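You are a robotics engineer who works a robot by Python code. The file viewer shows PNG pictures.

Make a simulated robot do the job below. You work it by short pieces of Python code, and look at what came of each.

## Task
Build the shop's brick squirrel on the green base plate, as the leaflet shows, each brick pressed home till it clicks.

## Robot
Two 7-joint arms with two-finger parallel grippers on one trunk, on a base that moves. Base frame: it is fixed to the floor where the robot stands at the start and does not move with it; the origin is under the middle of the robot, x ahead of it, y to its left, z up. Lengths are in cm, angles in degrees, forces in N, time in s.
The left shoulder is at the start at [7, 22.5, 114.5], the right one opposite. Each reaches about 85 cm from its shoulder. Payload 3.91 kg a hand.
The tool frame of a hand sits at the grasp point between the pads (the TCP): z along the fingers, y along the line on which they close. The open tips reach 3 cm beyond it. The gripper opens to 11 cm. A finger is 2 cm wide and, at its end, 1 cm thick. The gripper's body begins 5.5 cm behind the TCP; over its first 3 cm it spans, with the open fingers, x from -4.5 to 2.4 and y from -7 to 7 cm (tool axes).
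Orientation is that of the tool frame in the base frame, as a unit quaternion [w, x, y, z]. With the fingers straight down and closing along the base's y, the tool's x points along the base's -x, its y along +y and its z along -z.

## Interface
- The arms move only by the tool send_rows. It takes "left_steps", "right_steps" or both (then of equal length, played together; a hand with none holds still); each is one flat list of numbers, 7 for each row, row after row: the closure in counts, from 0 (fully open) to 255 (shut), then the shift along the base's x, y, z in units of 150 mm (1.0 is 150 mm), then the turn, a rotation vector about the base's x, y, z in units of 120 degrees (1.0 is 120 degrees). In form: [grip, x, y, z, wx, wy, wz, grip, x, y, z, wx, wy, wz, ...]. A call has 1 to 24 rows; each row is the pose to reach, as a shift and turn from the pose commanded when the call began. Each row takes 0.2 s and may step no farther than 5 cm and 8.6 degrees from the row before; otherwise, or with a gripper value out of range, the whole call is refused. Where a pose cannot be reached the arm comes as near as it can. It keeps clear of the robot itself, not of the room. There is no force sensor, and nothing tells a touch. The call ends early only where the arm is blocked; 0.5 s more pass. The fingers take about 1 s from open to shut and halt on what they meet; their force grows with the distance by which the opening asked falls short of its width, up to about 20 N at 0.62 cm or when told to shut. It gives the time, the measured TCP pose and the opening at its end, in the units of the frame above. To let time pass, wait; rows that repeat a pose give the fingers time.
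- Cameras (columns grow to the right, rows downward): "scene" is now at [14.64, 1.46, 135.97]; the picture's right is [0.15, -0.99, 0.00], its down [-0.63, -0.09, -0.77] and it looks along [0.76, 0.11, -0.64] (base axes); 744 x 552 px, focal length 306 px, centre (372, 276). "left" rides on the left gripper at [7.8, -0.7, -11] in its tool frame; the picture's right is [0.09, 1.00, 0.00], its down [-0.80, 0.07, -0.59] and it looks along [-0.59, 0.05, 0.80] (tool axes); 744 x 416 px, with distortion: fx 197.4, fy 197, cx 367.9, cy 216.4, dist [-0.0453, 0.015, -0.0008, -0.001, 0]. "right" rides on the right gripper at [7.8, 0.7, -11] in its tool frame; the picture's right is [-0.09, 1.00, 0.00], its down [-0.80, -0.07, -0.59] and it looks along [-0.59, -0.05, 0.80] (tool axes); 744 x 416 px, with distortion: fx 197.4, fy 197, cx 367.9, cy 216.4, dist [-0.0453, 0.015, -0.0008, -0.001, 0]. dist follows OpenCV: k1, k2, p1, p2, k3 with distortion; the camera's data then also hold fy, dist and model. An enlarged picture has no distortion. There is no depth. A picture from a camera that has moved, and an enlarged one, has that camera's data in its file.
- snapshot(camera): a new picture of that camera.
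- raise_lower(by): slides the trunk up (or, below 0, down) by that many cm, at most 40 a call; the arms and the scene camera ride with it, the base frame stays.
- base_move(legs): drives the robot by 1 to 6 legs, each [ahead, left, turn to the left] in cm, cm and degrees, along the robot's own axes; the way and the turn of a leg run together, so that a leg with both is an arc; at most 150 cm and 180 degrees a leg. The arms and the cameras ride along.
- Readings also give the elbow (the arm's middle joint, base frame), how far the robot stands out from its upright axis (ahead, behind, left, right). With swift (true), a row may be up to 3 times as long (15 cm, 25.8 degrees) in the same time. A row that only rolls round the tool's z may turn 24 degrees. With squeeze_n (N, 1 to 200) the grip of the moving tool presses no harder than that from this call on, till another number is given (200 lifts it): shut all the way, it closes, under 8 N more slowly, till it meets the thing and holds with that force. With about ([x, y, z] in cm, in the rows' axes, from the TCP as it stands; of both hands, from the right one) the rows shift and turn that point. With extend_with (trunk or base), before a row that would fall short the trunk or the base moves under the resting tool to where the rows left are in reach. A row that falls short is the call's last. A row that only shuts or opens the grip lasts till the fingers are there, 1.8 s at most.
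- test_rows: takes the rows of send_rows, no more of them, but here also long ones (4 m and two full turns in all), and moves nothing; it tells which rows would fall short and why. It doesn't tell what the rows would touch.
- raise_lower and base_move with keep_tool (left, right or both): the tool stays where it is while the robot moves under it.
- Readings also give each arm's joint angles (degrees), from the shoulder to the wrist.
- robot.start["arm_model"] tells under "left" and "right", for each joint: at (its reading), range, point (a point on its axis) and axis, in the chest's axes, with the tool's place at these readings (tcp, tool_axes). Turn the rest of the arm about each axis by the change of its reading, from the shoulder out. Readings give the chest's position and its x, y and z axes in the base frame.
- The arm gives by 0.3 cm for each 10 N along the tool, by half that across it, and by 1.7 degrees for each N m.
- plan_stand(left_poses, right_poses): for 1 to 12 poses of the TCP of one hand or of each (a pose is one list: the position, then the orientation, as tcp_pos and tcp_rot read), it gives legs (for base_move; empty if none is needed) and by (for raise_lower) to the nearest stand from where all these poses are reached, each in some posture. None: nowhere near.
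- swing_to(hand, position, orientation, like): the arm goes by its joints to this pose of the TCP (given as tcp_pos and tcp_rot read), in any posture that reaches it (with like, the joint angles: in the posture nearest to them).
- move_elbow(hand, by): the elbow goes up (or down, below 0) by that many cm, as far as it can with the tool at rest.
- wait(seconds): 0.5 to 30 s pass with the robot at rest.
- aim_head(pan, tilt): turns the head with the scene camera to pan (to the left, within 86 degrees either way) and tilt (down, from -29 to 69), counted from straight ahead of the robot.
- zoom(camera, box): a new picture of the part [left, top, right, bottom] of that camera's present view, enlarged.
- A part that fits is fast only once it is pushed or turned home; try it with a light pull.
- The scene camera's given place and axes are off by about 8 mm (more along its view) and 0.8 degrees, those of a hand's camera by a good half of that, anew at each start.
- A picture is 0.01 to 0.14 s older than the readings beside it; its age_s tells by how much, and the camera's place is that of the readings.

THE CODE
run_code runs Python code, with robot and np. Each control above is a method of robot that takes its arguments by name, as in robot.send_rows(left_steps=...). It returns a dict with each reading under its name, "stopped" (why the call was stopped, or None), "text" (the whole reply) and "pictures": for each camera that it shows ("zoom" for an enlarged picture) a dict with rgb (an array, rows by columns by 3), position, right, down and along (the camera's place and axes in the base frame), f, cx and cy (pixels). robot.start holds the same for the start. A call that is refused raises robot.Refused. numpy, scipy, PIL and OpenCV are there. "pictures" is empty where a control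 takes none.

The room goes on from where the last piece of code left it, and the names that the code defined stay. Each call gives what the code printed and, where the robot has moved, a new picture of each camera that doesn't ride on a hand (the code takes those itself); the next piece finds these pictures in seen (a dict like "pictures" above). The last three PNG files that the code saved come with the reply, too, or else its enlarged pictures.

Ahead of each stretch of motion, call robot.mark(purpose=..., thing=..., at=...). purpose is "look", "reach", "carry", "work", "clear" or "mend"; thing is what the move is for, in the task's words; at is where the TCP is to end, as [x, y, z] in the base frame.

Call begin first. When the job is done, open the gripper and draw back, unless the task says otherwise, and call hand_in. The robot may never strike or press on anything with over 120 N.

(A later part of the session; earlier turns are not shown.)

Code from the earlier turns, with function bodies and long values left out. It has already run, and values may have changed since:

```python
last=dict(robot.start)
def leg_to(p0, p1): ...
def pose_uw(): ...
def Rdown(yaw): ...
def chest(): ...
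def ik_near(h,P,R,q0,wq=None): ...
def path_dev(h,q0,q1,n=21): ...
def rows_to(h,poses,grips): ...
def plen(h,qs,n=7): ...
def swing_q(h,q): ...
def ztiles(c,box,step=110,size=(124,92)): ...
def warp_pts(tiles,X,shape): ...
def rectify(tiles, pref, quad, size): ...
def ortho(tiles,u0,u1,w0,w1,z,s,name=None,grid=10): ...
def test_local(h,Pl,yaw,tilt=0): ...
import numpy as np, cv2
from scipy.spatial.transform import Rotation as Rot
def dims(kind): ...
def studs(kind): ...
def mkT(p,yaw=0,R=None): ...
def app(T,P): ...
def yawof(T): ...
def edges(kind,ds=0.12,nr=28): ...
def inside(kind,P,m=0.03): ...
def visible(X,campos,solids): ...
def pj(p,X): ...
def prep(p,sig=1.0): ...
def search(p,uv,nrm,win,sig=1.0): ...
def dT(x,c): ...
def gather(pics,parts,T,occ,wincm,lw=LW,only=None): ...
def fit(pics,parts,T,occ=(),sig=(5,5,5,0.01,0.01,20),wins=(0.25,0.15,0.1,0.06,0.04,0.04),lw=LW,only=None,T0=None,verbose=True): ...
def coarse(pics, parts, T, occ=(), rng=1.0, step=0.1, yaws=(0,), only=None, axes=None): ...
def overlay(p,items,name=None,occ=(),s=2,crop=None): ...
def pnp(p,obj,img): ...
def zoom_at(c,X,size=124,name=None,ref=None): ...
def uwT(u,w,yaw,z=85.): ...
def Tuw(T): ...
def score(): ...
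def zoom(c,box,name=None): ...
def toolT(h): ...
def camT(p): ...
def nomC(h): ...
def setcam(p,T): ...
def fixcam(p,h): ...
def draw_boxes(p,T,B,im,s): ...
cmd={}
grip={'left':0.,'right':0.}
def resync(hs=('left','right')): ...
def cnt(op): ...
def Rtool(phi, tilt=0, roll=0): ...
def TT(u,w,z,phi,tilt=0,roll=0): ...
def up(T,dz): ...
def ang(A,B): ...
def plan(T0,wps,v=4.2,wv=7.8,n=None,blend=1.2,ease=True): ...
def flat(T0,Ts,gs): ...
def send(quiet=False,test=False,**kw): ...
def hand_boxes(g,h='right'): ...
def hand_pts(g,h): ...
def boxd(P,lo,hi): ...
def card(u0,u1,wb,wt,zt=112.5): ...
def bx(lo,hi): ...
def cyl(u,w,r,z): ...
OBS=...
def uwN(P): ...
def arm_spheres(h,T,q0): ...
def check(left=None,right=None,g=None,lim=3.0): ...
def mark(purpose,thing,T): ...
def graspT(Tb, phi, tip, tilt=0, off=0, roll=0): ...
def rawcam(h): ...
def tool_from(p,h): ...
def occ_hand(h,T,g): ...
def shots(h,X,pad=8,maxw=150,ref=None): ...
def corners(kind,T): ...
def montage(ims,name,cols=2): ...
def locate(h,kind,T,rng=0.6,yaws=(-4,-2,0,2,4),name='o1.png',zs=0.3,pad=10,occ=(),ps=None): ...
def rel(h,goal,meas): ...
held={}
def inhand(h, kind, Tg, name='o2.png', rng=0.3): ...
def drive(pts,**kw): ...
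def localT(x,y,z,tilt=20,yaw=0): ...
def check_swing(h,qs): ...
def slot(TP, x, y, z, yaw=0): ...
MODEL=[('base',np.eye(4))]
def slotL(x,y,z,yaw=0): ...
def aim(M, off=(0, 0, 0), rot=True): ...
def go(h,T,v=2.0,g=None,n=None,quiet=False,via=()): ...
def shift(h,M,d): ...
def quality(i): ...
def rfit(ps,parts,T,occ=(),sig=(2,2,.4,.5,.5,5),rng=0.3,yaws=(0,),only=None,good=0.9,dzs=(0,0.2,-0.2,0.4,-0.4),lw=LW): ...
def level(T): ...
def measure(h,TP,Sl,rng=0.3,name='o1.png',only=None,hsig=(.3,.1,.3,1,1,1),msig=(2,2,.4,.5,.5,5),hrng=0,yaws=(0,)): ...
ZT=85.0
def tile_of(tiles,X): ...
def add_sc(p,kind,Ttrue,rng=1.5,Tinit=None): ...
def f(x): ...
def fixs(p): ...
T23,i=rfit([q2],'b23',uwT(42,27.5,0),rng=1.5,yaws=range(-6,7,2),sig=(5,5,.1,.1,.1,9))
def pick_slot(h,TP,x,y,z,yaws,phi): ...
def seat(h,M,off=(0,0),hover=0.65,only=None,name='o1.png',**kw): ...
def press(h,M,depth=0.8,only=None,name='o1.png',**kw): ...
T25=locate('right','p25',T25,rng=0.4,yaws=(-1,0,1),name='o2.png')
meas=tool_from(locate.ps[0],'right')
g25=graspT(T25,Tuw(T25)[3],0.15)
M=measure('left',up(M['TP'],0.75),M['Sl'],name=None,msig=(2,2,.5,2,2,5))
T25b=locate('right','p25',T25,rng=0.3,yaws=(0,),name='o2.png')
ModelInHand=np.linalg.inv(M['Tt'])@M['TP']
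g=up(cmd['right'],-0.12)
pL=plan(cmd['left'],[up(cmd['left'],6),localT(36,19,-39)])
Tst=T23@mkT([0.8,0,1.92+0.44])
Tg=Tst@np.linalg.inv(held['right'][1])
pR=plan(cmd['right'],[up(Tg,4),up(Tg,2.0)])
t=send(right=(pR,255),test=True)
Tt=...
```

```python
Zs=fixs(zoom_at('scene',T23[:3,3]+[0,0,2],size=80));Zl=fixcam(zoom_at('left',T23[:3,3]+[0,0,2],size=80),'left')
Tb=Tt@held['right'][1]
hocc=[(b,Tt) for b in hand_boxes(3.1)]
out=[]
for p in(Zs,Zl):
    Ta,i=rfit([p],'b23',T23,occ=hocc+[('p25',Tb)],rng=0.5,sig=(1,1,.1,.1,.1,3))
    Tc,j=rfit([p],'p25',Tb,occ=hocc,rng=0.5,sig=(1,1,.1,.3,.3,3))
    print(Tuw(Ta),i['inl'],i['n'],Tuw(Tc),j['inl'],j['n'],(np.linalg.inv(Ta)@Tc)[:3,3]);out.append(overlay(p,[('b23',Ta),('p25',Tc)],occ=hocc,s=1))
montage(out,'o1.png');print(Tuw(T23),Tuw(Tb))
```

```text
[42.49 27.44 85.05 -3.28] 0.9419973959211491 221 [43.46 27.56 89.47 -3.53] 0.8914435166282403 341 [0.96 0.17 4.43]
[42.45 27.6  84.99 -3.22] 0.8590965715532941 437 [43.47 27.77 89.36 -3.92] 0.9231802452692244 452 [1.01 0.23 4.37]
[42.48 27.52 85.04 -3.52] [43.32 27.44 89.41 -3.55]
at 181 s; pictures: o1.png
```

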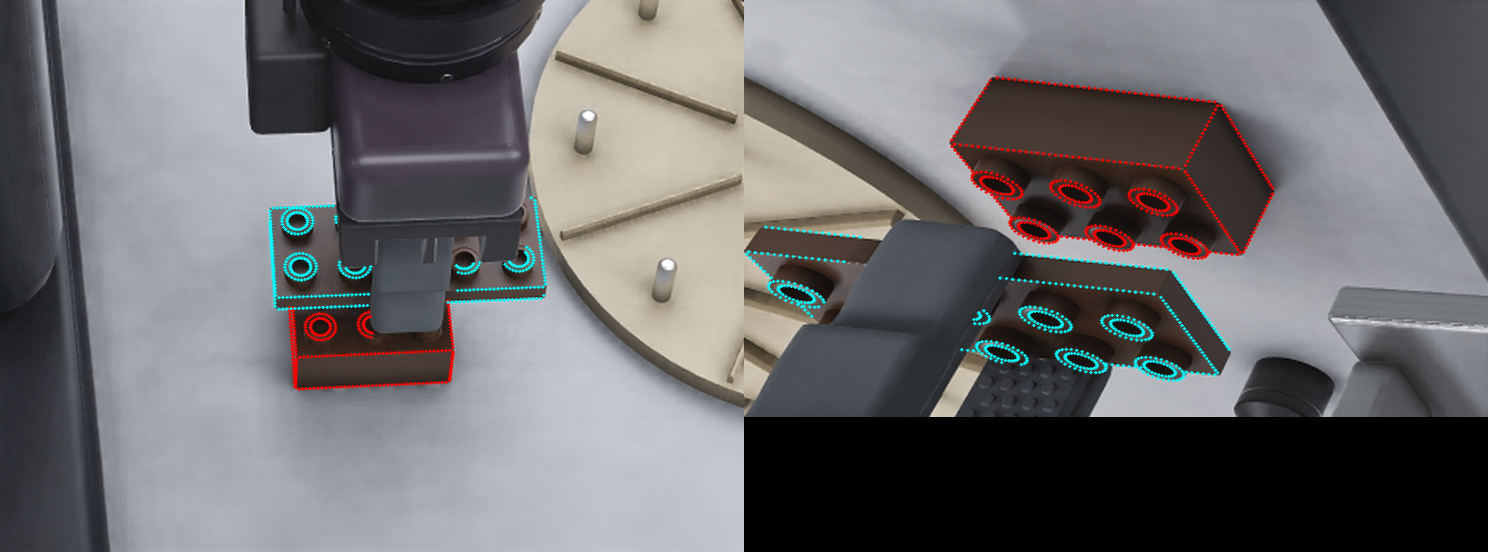

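```python
R3=T23[:3,:3]
T1=cmd['right'].copy();T1[:3,3]+=R3@np.array([0.8-0.98,-0.2,0])
T2=up(T1,2.40-4.40)
p=plan(cmd['right'],[up(T1,-1.0),T2],v=1.2)
send(right=(p+[T2],[255]*len(p)+[cnt(4.6)]))
def side(T23g,T25g,name='o1.png'):
    Tt=tool_from(rawcam('right'),'right');hocc=[(b,Tt) for b in hand_boxes(last['right_opening'])]
    Zl=fixcam(zoom_at('left',T23g[:3,3]+[0,0,2],size=80),'left')
    Tc,j=rfit([Zl],'p25',T25g,occ=hocc,rng=0.4,sig=(1,1,.5,3,3,3))
    Ta,i=rfit([Zl],'b23',T23g,occ=hocc+[('p25',Tc)],rng=0.4,sig=(1,1,.3,.5,.5,3))
    E=np.linalg.inv(Ta)@Tc
    print(Tuw(Ta),i['inl'],i['n'],Tuw(Tc),j['inl'],j['n'],E[:3,3],np.degrees(Rot.from_matrix(E[:3,:3]).as_rotvec()));overlay(Zl,[('b23',Ta),('p25',Tc)],occ=hocc,s=2,name=name)
    return Ta,Tc
Ta,Tc=side(T23,T23@mkT([0.8,0,2.37]))
```

```text
right t 183.1 tcp [43.15 27.22 90.51] read-cmd [ 0.12 -0.01  0.05] ang 0.37 open 4.6
[42.41 27.55 85.04 -3.14] 0.9451683255924249 132 [43.34 27.61 87.3  -3.62] 0.918633444463754 463 [0.93 0.11 2.26] [-0.15 -0.19 -0.48]
at 183 s; pictures: scene, o1.png
```

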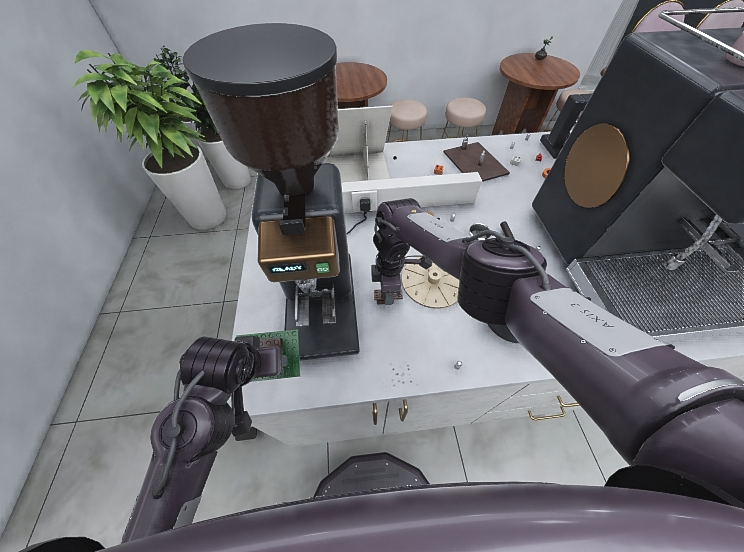

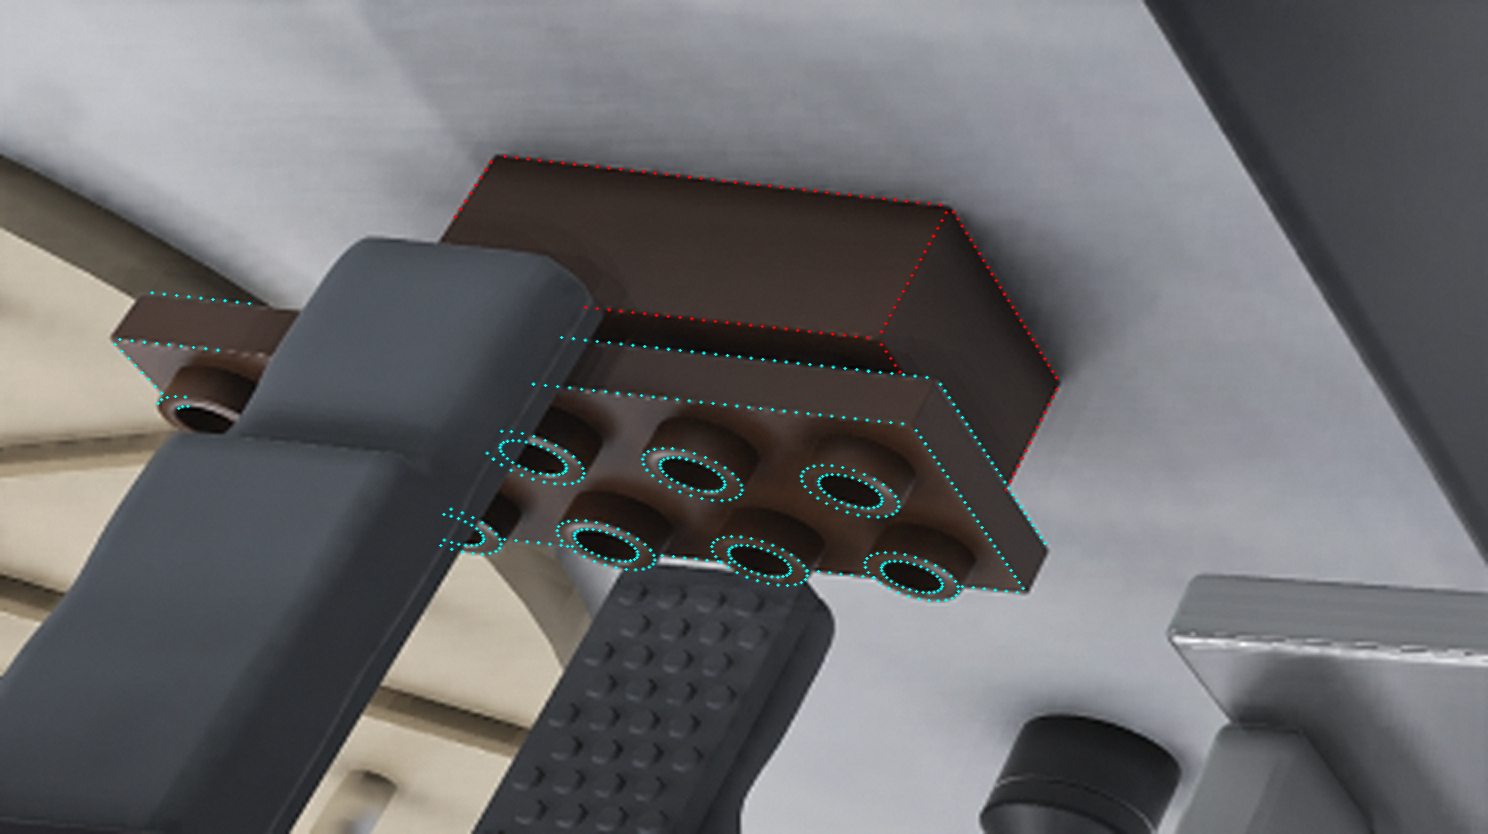

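```python
T1=up(cmd['right'],-1.75);T1[:3,3]+=R3@np.array([-0.45,-0.03,0])
p=plan(cmd['right'],[T1],v=1.5);T2=up(T1,3)
p2=plan(T1,[T2],v=2)
send(right=(p+[T1]+p2,[cnt(4.6)]*len(p)+[255]*(1+len(p2))))
Ta,Tc=side(up(Ta,3),up(Tc,3))
Tt=tool_from(rawcam('right'),'right')
Tn=inhand('right','p25',np.linalg.inv(Tt)@Tc)
Stack23=Tn@np.linalg.inv(Tc)@Ta;print(Stack23[:3,3])
```

```text
right t 185.8 tcp [42.68 27.04 91.8 ] read-cmd [ 0.09 -0.19  0.09] ang 0.14 open 3.11
[42.38 27.64 88.08 -2.99] 0.9564984143848511 96 [43.23 27.53 90.45 -3.64] 0.9001866502794865 411 [ 0.86 -0.06  2.36] [-0.61 -0.12 -0.65]
fit n=1155 med=0.30px inl=0.97 sd [0.01 0.01 0.01 0.17 0.17 0.05] moved [-0.17  0.15 -0.13  0.04  0.33  0.2 ]
in hand [ 0.4  -0.03  1.31] change [-0.21  0.43  0.12] [-0.24 -0.24 -0.2 ]
[-0.48 -0.06  3.66]
at 186 s; pictures: scene, o1.png, o2.png
```

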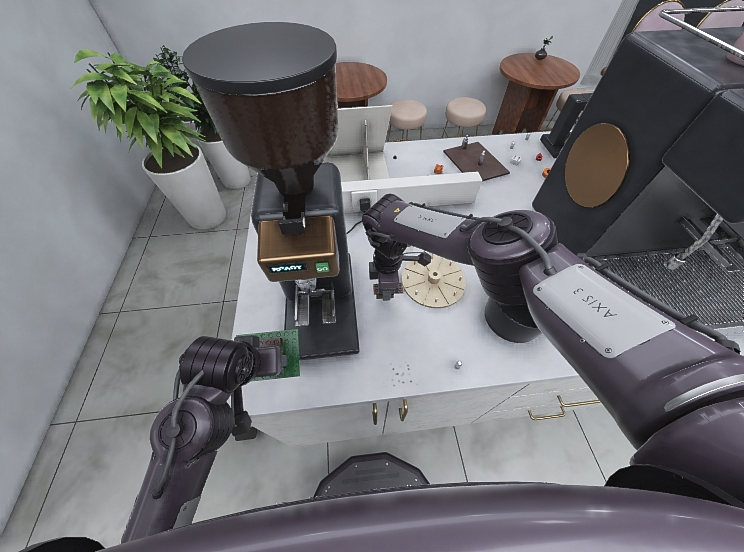

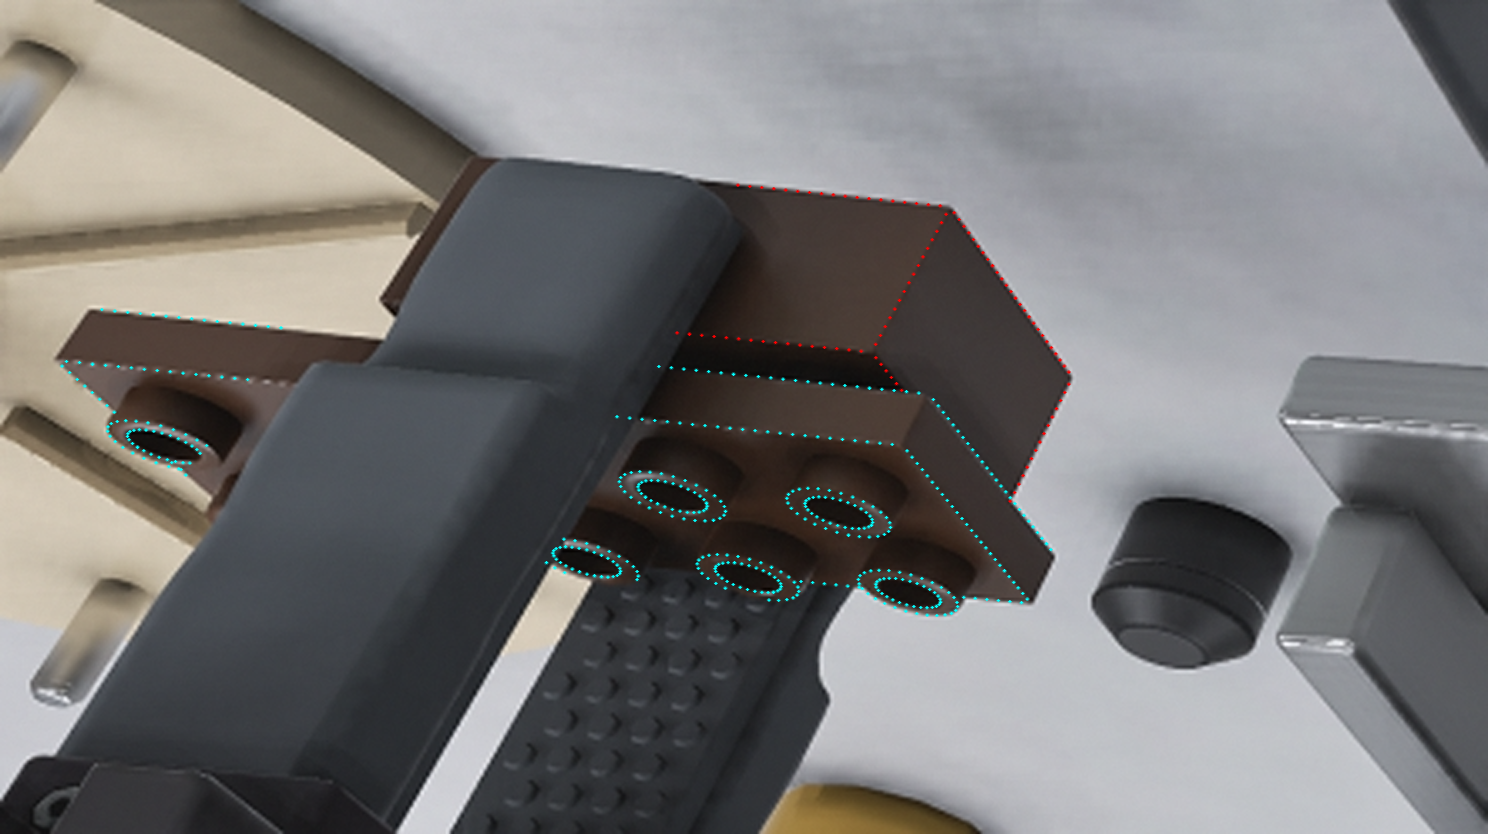

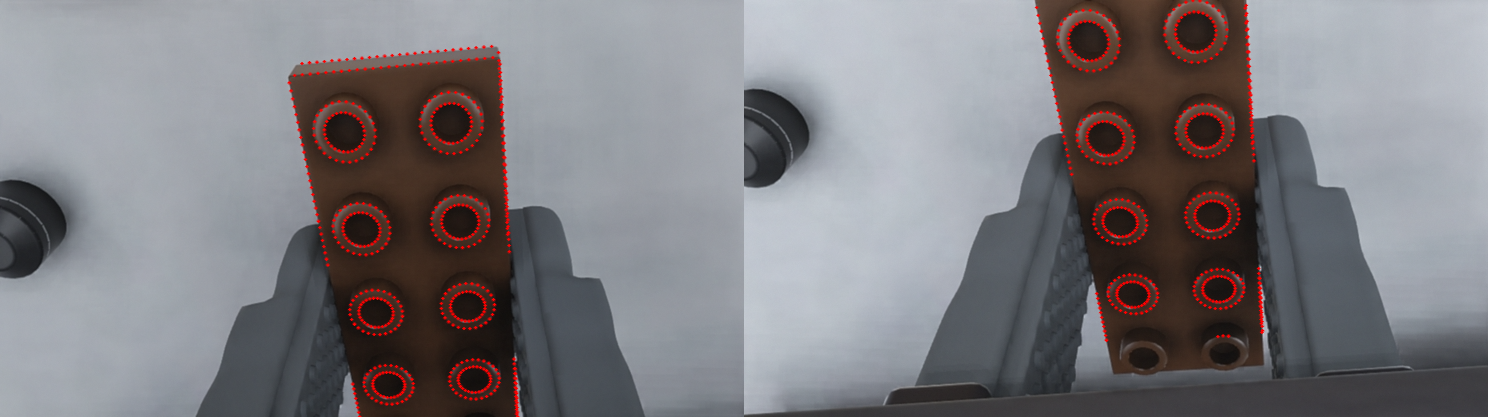

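```python
mark('carry','base plate, 2x3 brick and 2x5 plate, to the leaflet side',TT(68,98,92,90))
Tr=localT(38,-17,-41,tilt=0,yaw=80)
pR=plan(cmd['right'],[up(cmd['right'],5),Tr]);check(right=pR);t=send(right=(pR,255),test=True);print(t,Tuw(Tr))
if t.startswith('every'):
    send(right=(pR,255));print(last['right_joint angles'],last['stands out'])
```

```text
rows 8 near: {'right arm grinder': (2.4, 0)} {'left': [-27.0, 10.0, -9.0, 131.0, -1.0, -83.0, 14.0], 'right': [81.0, 44.0, -110.0, 111.0, -68.0, -15.0, 75.0]}
every row is in reach [ 50.88   7.05 101.   -10.  ]
right t 188.7 tcp [ 51.09   6.97 100.88] read-cmd [ 0.21 -0.08 -0.12] ang 0.25 open 3.11
[78.4, 45.4, -106.1, 111.3, -69.7, -16.7, 73.8] [46.0, 26.5, 33.5, 49.7]
at 189 s; pictures: scene
```

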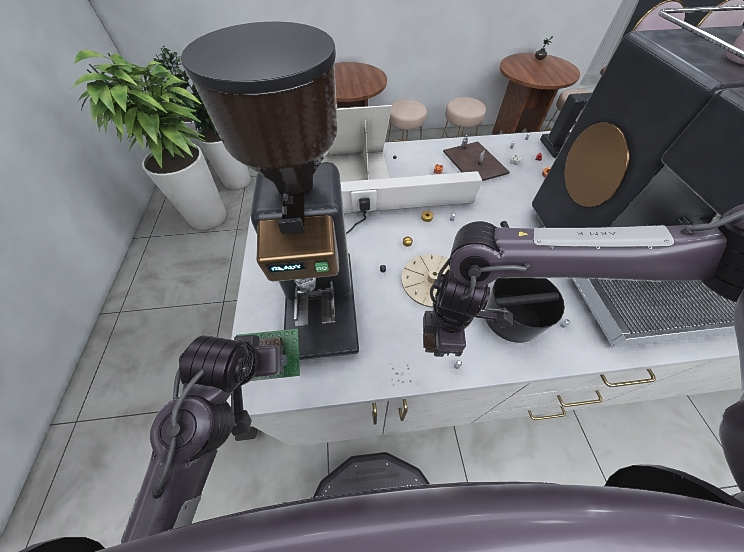

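```python
FLOOR=dict(counter=bx((0,-2,-1),(290,106.5,85)),wall=bx((-130,-21,-1),(-115,260,250)),bin=cyl(-23,22,14.5,40),pot1=cyl(-69.5,161,17,52),pot2=cyl(-57,203,17,52),
           leaves=cyl(-69.5,161,30,100),stool0=cyl(-6,214,18,46),table=cyl(42,226,31,62),stool1=cyl(82,214,18,46),stool2=cyl(128,214,18,46))
def body_pts():
    P=[];r=[]
    for h in('left','right'):
        C,rr,q,e=arm_spheres(h,cmd[h],last[h+'_joint angles']);HP=app(cmd[h],hand_pts(last[h+'_opening'],h))[::3]
        ld=app(cmd[h],np.array([[x,y,4.5] for x in(-LOAD[h],LOAD[h]) for y in(-LOAD[h],LOAD[h])]))
        P+=[C,HP,ld];r+=[rr,np.zeros(len(HP)+4)]
    P=uwN(np.concatenate(P));r=np.concatenate(r);p=pose_uw()
    return app(np.linalg.inv(mkT([p[0],p[1],0],p[2])),P),r
LOAD={'left':6.5,'right':4}
def check_drive(pts,lim=8):
    P,r=body_pts();p=list(pose_uw());best={}
    for k,q in enumerate(pts):
        a,l,t=leg_to(p,q)
        for s in np.linspace(0,1,12):
            tr=np.radians(t*s);V=np.eye(2) if abs(tr)<1e-5 else np.array([[np.sin(tr),-(1-np.cos(tr))],[1-np.cos(tr),np.sin(tr)]])/tr
            T=mkT([p[0],p[1],0],p[2])@mkT(list(V@[a*s,l*s])+[0],t*s);Q=app(T,P)
            for n_,f in list(OBS.items())+list(FLOOR.items()):
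                d=(f(Q)-r).min()
                if d<best.get('arm '+n_,(lim,))[0]: best['arm '+n_]=(round(float(d),1),k,round(s,1))
            for n_,f in FLOOR.items():
                d=f(np.array([[T[0,3],T[1,3],10.]]))[0]-26.5 if n_!='counter' else boxd(np.array([[T[0,3],T[1,3],0]]),(0,-2,-50),(290,106.5,85))[0]-26.5
                if n_!='leaves' and d<best.get('base '+n_,(lim+4,))[0]: best['base '+n_]=(round(float(d),1),k,round(s,1))
        p=q
    print({k:tuple(float(x) for x in v) for k,v in best.items()})
route=[(12,-56,90),(-71,-22,62),(-73,52,45),(-39,100,28),(-25,131.5,0),(8,144,-35),(72,140,-90)]
check_drive(route)
```

```text
{'arm grinder': (4.2, 0.0, 0.0), 'base counter': (2.8, 0.0, 0.0), 'base bin': (10.9, 2.0, 0.5), 'arm leaflet': (5.8, 6.0, 1.0), 'base pot1': (9.8, 4.0, 0.9)}
at 189 s; pictures: none, as the robot has not moved
```

```python
drive(route[:2])
for q in route[2:6]: drive([q])
check_drive([(74,139,-90)])
drive([(74,139,-90)])
```

```text
drive None 236.5 [-69.81 -22.94  63.4 ]
drive None 273.1 [-72.82  50.42  46.1 ]
drive None 306.4 [-40.47  99.7   28.4 ]
drive None 330.7 [-24.98 131.74  -0.1 ]
drive None 354.8 [  8.03 143.76 -35.  ]
{'base counter': (6.0, 0.0, 1.0), 'arm leaflet': (4.9, 0.0, 1.0)}
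drive None 390.9 [ 74.87 139.16 -89.8 ]
at 391 s; pictures: scene
```

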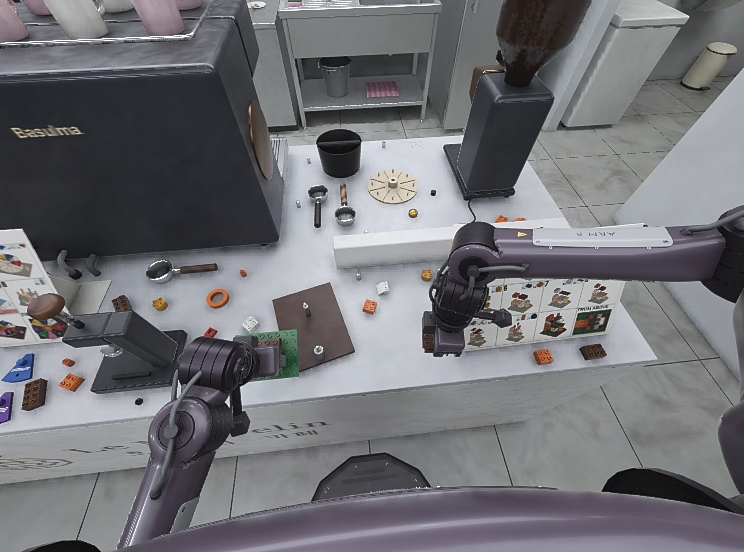

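```python
S12=fixs(seen['scene'])
T12=[fixs(p) for p in ztiles('scene',[0,250,660,430])]
ortho(T12,5,170,60,112,85,9.5,'map.png',grid=5);
Tn=inhand('right','p25',held['right'][1],rng=0.1)
Mm=measure('left',tool_from(rawcam('left'),'left')@ModelInHand,MODEL[2][1],name=None) if False else None
ref=rawcam('left');Tt=tool_from(ref,'left');ps=shots('left',corners('base',Tt@ModelInHand),ref=ref,maxw=178)
Tm,i=fit(ps,MODEL,Tt@ModelInHand,sig=(.5,.5,.5,3,3,3),wins=(.14,.1,.07,.05,.04));ModelInHand=np.linalg.inv(Tt)@Tm
```

```text
fit n=1154 med=0.30px inl=0.98 sd [0.01 0.01 0.01 0.16 0.17 0.05] moved [ 0.01 -0.01 -0.01 -0.02 -0.27  0.03]
in hand [ 0.39 -0.02  1.31] change [-0.01  0.    0.01] [-0.21 -0.16 -0.02]
fit n=5937 med=0.30px inl=0.98 sd [0.   0.   0.   0.03 0.03 0.03] moved [-0.01 -0.   -0.02  0.47 -0.41 -0.04]
at 391 s; pictures: map.png, o2.png
```

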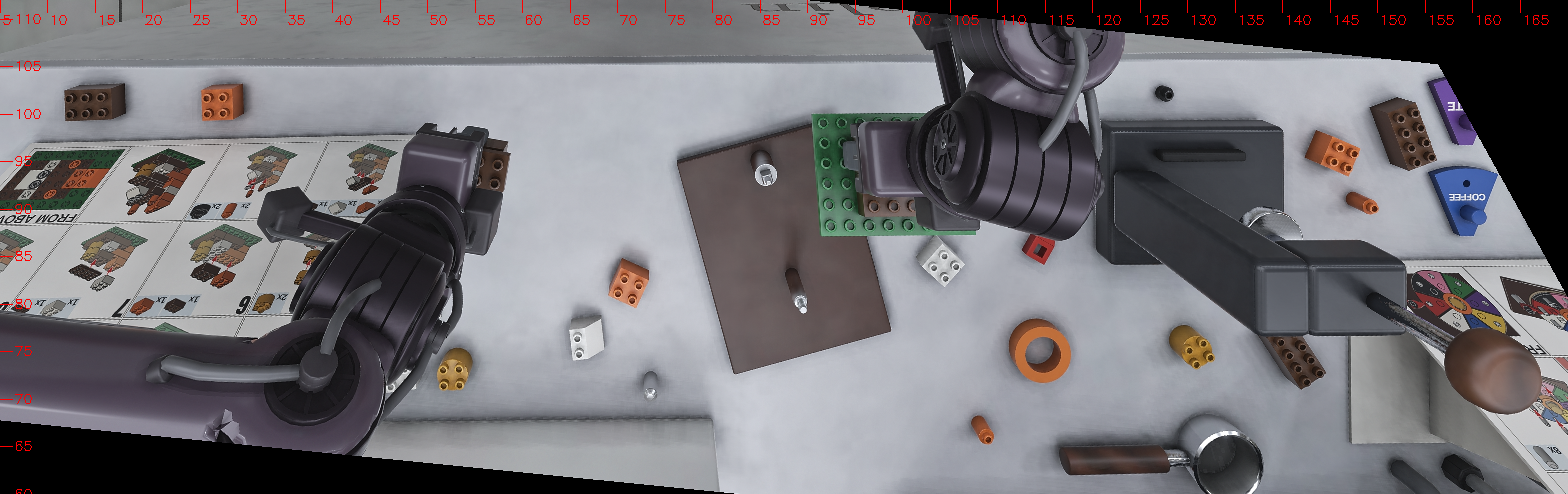

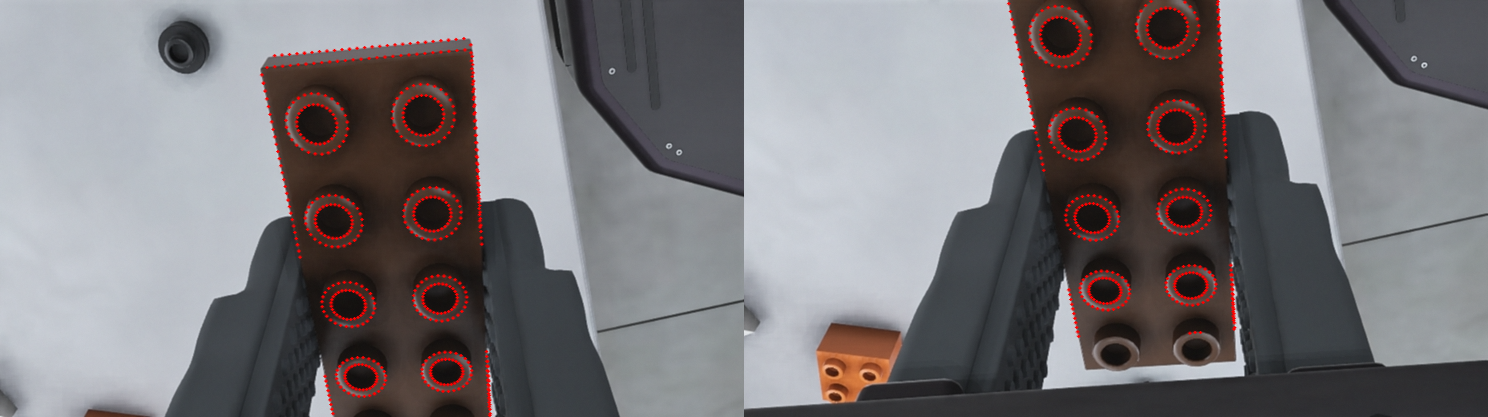

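```python
FLOOR['counter']=bx((0,-2,-1),(290,105.3,85));OBS['leaflet']=card(9.5,51.3,97.6,82.5)
TPd=uwT(68.3,97.3,180,84.92);TgL=TPd@np.linalg.inv(ModelInHand)
T23d=uwT(42.5,101.2,180,84.95);TgR=T23d@np.linalg.inv(Stack23)
print(Tuw(TgL),Tuw(TgR))
pL=plan(cmd['left'],[up(TgL,9),up(TgL,1.0)]);pR=plan(cmd['right'],[up(TgR,6),up(TgR,1.0)])
n=max(len(pL),len(pR));pL=plan(cmd['left'],[up(TgL,9),up(TgL,0.8)],n=n)+[up(TgL,0.3),TgL];pR=plan(cmd['right'],[up(TgR,6),up(TgR,0.8)],n=n)+[up(TgR,0.3),TgR]
check(left=pL,right=pR);t=send(left=(pL,255),right=(pR,255),test=True);print(t)
if t.startswith('every'):
    mark('carry','base plate beside the leaflet; 2x3 and 2x5 before it',TgL)
    send(left=(pL+[TgL],[255]*len(pL)+[cnt(8.4)]),right=(pR+[TgR],[255]*len(pR)+[cnt(4.3)]))
    ps=shots('left',corners('base',TPd),maxw=178);TP,i=rfit(ps,MODEL,up(TPd,0.1),rng=0.4,yaws=(-1,0,1));print(Tuw(TP),i['inl'])
    montage([overlay(p,[(MODEL,TP)],s=1) for p in ps],'o1.png')
    T25=locate('right','p25',T23d@np.linalg.inv(Stack23)@held['right'][1],rng=0.3,name='o2.png')
```

```text
[68.31 98.88 89.29 89.95] [ 42.05 101.29  88.61 179.34]
rows 12 near: {'right hand leaflet': (1.0, 11)} {'left': [9.0, -8.0, -41.0, 73.0, 3.0, -85.0, 39.0], 'right': [68.0, 59.0, -117.0, 93.0, -45.0, -14.0, 33.0]}
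every row is in reach
left t 395.2 tcp [68.49 98.74 89.28] read-cmd [ 0.18 -0.15 -0.01] ang 0.05 open 8.36
right t 395.2 tcp [ 42.07 101.29  88.44] read-cmd [ 0.03 -0.   -0.17] ang 0.21 open 4.3
[  68.48   97.38   85.19 -179.98] 0.9171637658589523
fit n=1221 med=0.33px inl=0.95 sd [0.01 0.01 0.01 0.15 0.15 0.04] moved [-0.02 -0.01  0.1  -0.15 -0.04  0.01]
p25 at [ 41.72 101.18  87.41 179.39]
at 395 s; pictures: scene, o1.png, o2.png
```

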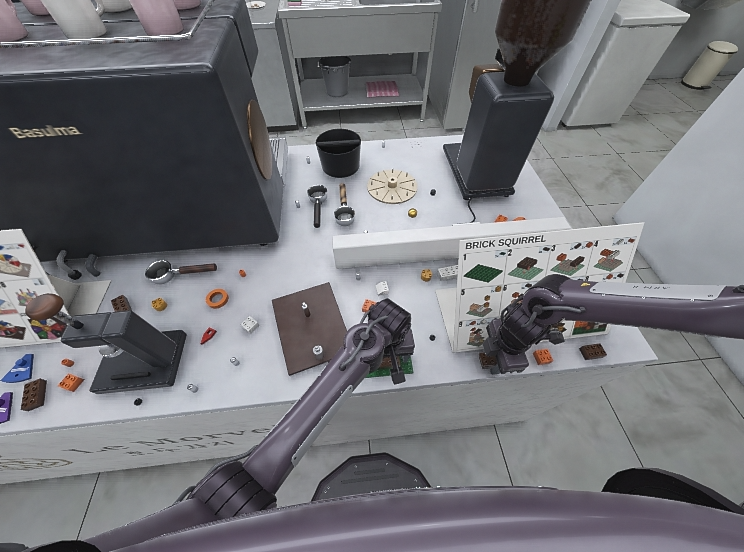

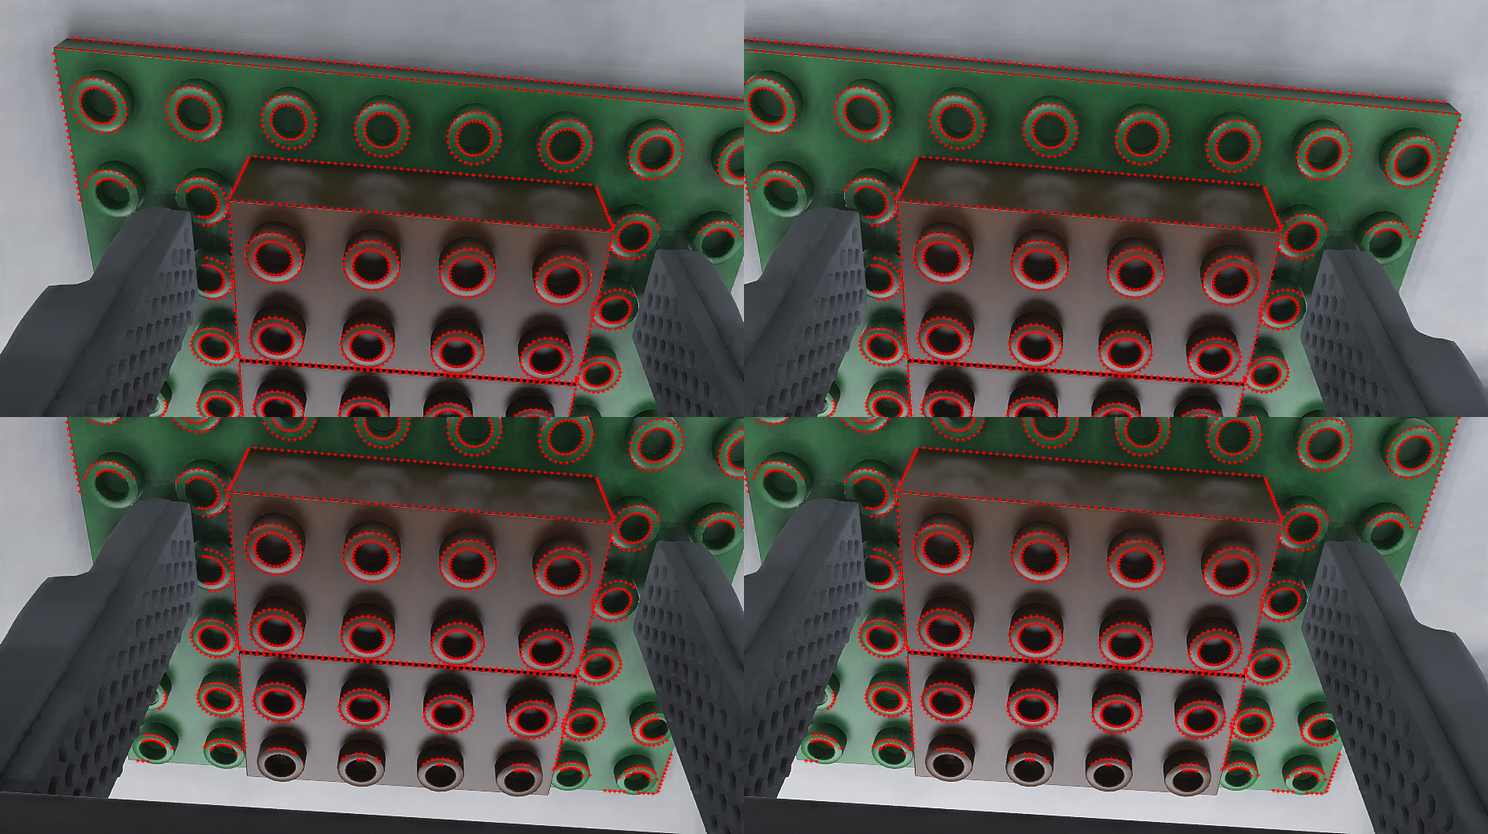

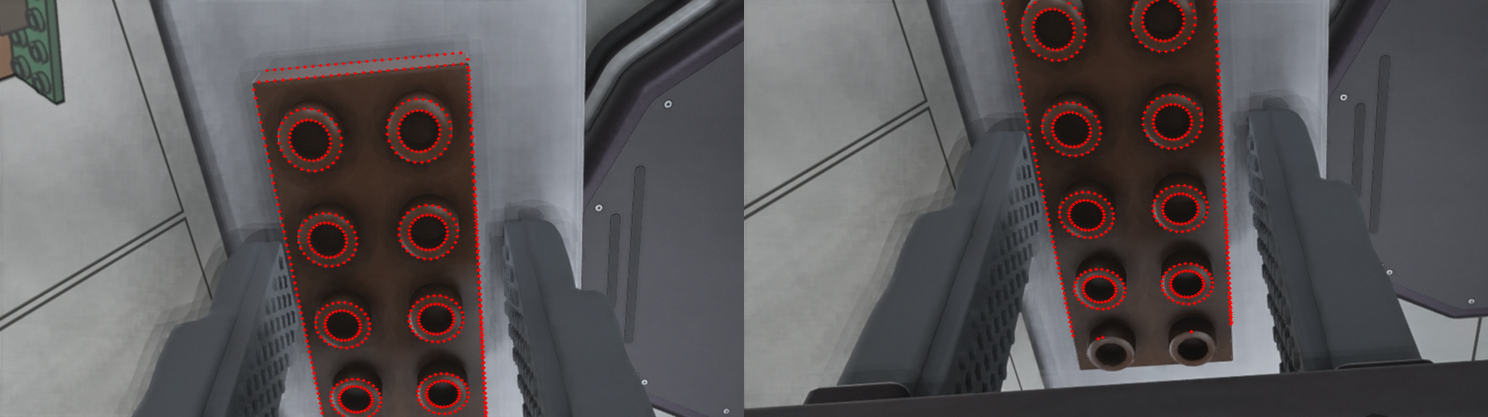

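```python
TP[2,3]=ZT;TP=level(TP)
def scene_locate(kind,T,rng=0.8,yaws=range(-6,7,2),name='o3.png',size=90,occ=()):
    q=fixs(zoom_at('scene',T[:3,3],size=size));T2,i=rfit([q],kind,T,rng=rng,yaws=yaws,sig=(5,5,.1,.1,.1,9),occ=occ,dzs=(0,));print('scene',kind,Tuw(T2),round(i['inl'],2))
    if name: overlay(q,[(kind,T2)],s=1,name=name,occ=occ)
    return T2
def approach(h,kind,T,phi,op,tip=0.8,tilt=0,off=0,roll=0,via=(),hov=3.0,other=None,what='',delay=0,test_only=False,lift=5):
    gT=graspT(T,phi,tip,tilt=tilt,off=off,roll=roll)
    p=[cmd[h]]*delay+plan(cmd[h],list(via)+[gT@mkT([0,0,-hov-lift]),gT@mkT([0,0,-hov])])
    kw={h:(p,cnt(op))};kw.update(other or {})
    check(g={h:op},**{k:v[0]+([gT] if k==h else []) for k,v in kw.items()});t=send(test=True,**kw);print(t)
    approach.last=dict(h=h,kind=kind,T=T,dphi=phi-Tuw(T)[3],tip=tip,tilt=tilt,off=off,roll=roll)
    if test_only or not t.startswith('every'): return None
    mark('reach',what,gT);send(**kw)
    return True
def relocate(**kw):
    a=approach.last;a['T']=locate(a['h'],a['kind'],a['T'],**kw);return a['T']
def grab(squeeze=None):
    a=approach.last;h=a['h'];T=a['T']
    gT=graspT(T,Tuw(T)[3]+a['dphi'],a['tip'],tilt=a['tilt'],off=a['off'],roll=a['roll']);g=rel(h,gT,tool_from(locate.ps[0],h))
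    p=plan(cmd[h],[g],v=2.2);kw={'squeeze_n':squeeze} if squeeze else {}
    send(**{h:(p+[g],[grip[h]]*len(p)+[255])},**kw)
    return inhand(h,a['kind'],np.linalg.inv(gT)@T)
TO2=scene_locate('b22',uwT(28.7,101.3,0))
pL=plan(cmd['left'],[up(cmd['left'],5),localT(38,22,-40,tilt=10)])
if approach('right','b22',TO2,Tuw(TO2)[3]+180,4.6,via=[up(cmd['right'],4.5)],hov=3.0,lift=1.5,other={'left':(pL,None)},what='orange 2x2 brick (step 3)'):
    relocate()
```

```text
scene b22 [ 29.07 101.66  85.08   2.19] 1.0
rows 10 near: {'right hand leaflet': (0.8, 7), 'left hand post1': (2.6, 3)} {'left': [-18.0, -3.0, 4.0, 123.0, -13.0, -96.0, 8.0], 'right': [69.0, 69.0, -117.0, 83.0, -42.0, -3.0, 13.0]}
every row is in reach
left t 399.9 tcp [ 96.82 100.44 102.02] read-cmd [-0.02 -0.28  0.12] ang 0.38 open 8.36
right t 399.9 tcp [ 29.16 101.82  91.75] read-cmd [ 0.09  0.15 -0.13] ang 0.19 open 4.6
fit n=412 med=0.36px inl=0.94 sd [0.01 0.01 0.03 0.18 0.18 0.14] moved [ 0.08 -0.03 -0.08  0.01 -0.24  0.31]
b22 at [ 29.3  101.43  85.     2.5 ]
at 400 s; pictures: scene, o3.png, o1.png
```

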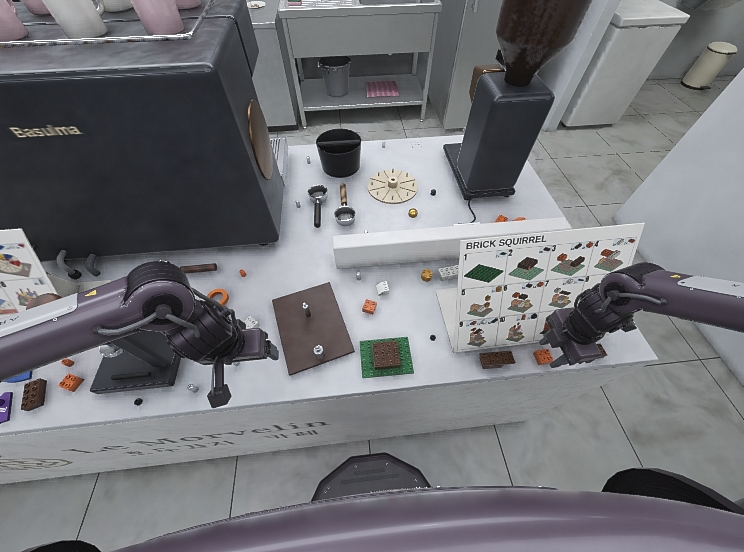

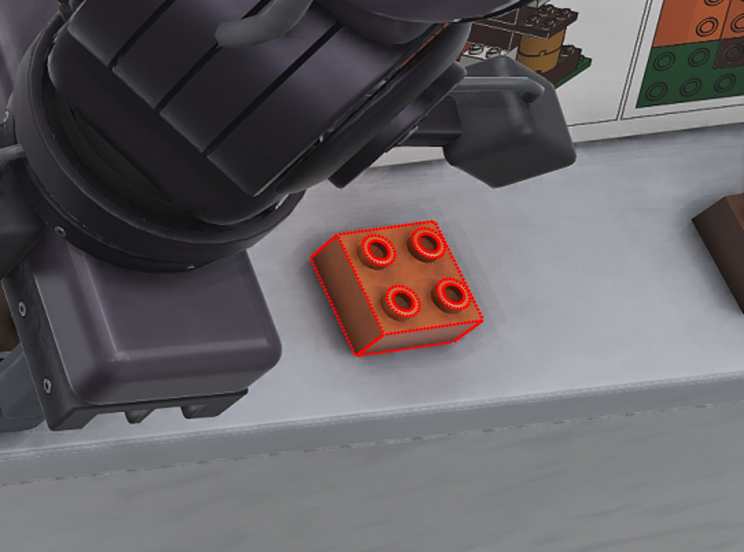

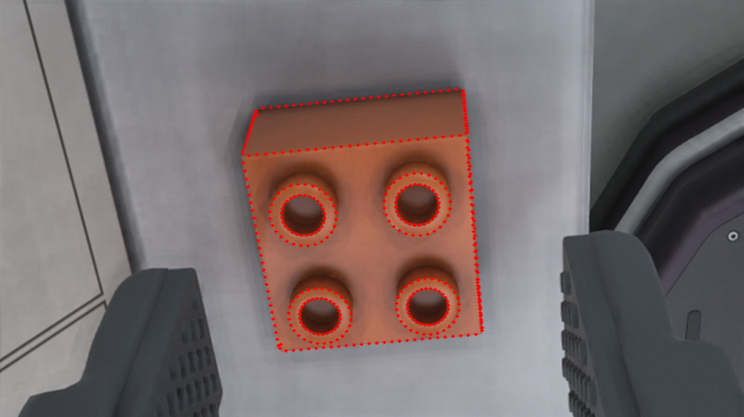

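```python
def carry(h,TP,Sl,off=(0,0),hov=1.6,clear=6,via=(),other=None,what='',lift=5,**kw):
    Tg=TP@mkT([off[0],off[1],0])@Sl@np.linalg.inv(held[h][1])
    p=plan(cmd[h],([up(cmd[h],lift)] if lift else [])+list(via)+[up(Tg,clear),up(Tg,hov)])
    kws={h:(p,None)};kws.update(other or {})
    check(**{k:v[0]+([Tg] if k==h else []) for k,v in kws.items()});t=send(test=True,**kws);print(t)
    if not t.startswith('every'): return None
    mark('carry',what,Tg);send(**kws);print(last[h+'_joint angles'])
    return measure(h,TP,Sl,**{**dict(rng=0.6,yaws=(-1,0,1)),**kw})
grab()
Sl=pick_slot('right',TP,0.5,2.5,0,(0,180),180)
M=carry('right',TP,Sl,off=(-0.6,0),what='orange 2x2 brick (step 3)',lift=6)
```

```text
right t 402.0 tcp [ 29.1  101.37  88.9 ] read-cmd [ 0.   -0.   -0.01] ang 0.36 open 3.07
fit n=329 med=0.43px inl=0.93 sd [0.01 0.02 0.03 0.3  0.29 0.22] moved [ 0.04 -0.02 -0.09  0.06  0.01 -0.16]
in hand [-0.08 -0.03  3.89] change [-0.08 -0.03  0.09] [-0.04  0.05  0.16]
rows 16 near: {'right hand leaflet': (2.4, 0)} {'left': [63.0, 60.0, -89.0, 119.0, -70.0, -31.0, 143.0], 'right': [66.0, 9.0, -108.0, 74.0, -62.0, -17.0, 64.0]}
every row is in reach
right t 406.1 tcp [73.62 97.57 91.24] read-cmd [-0.18  0.15  0.11] ang 0.35 open 3.07
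[66.9, 11.7, -107.1, 78.1, -63.6, -18.1, 65.9]
held inl 0.95 n 675 slip [ 0.   -0.01 -0.01] [ 0.07 -0.03 -0.11] | model inl 0.93 n 7678 [ 68.54  97.3   84.96 179.89] tilt [-0.39  0.02]
   piece off its place (plate axes): [-0.589, -0.067, 1.705] rot [0.47 0.17 0.14]
at 406 s; pictures: scene, o2.png, o1.png
```

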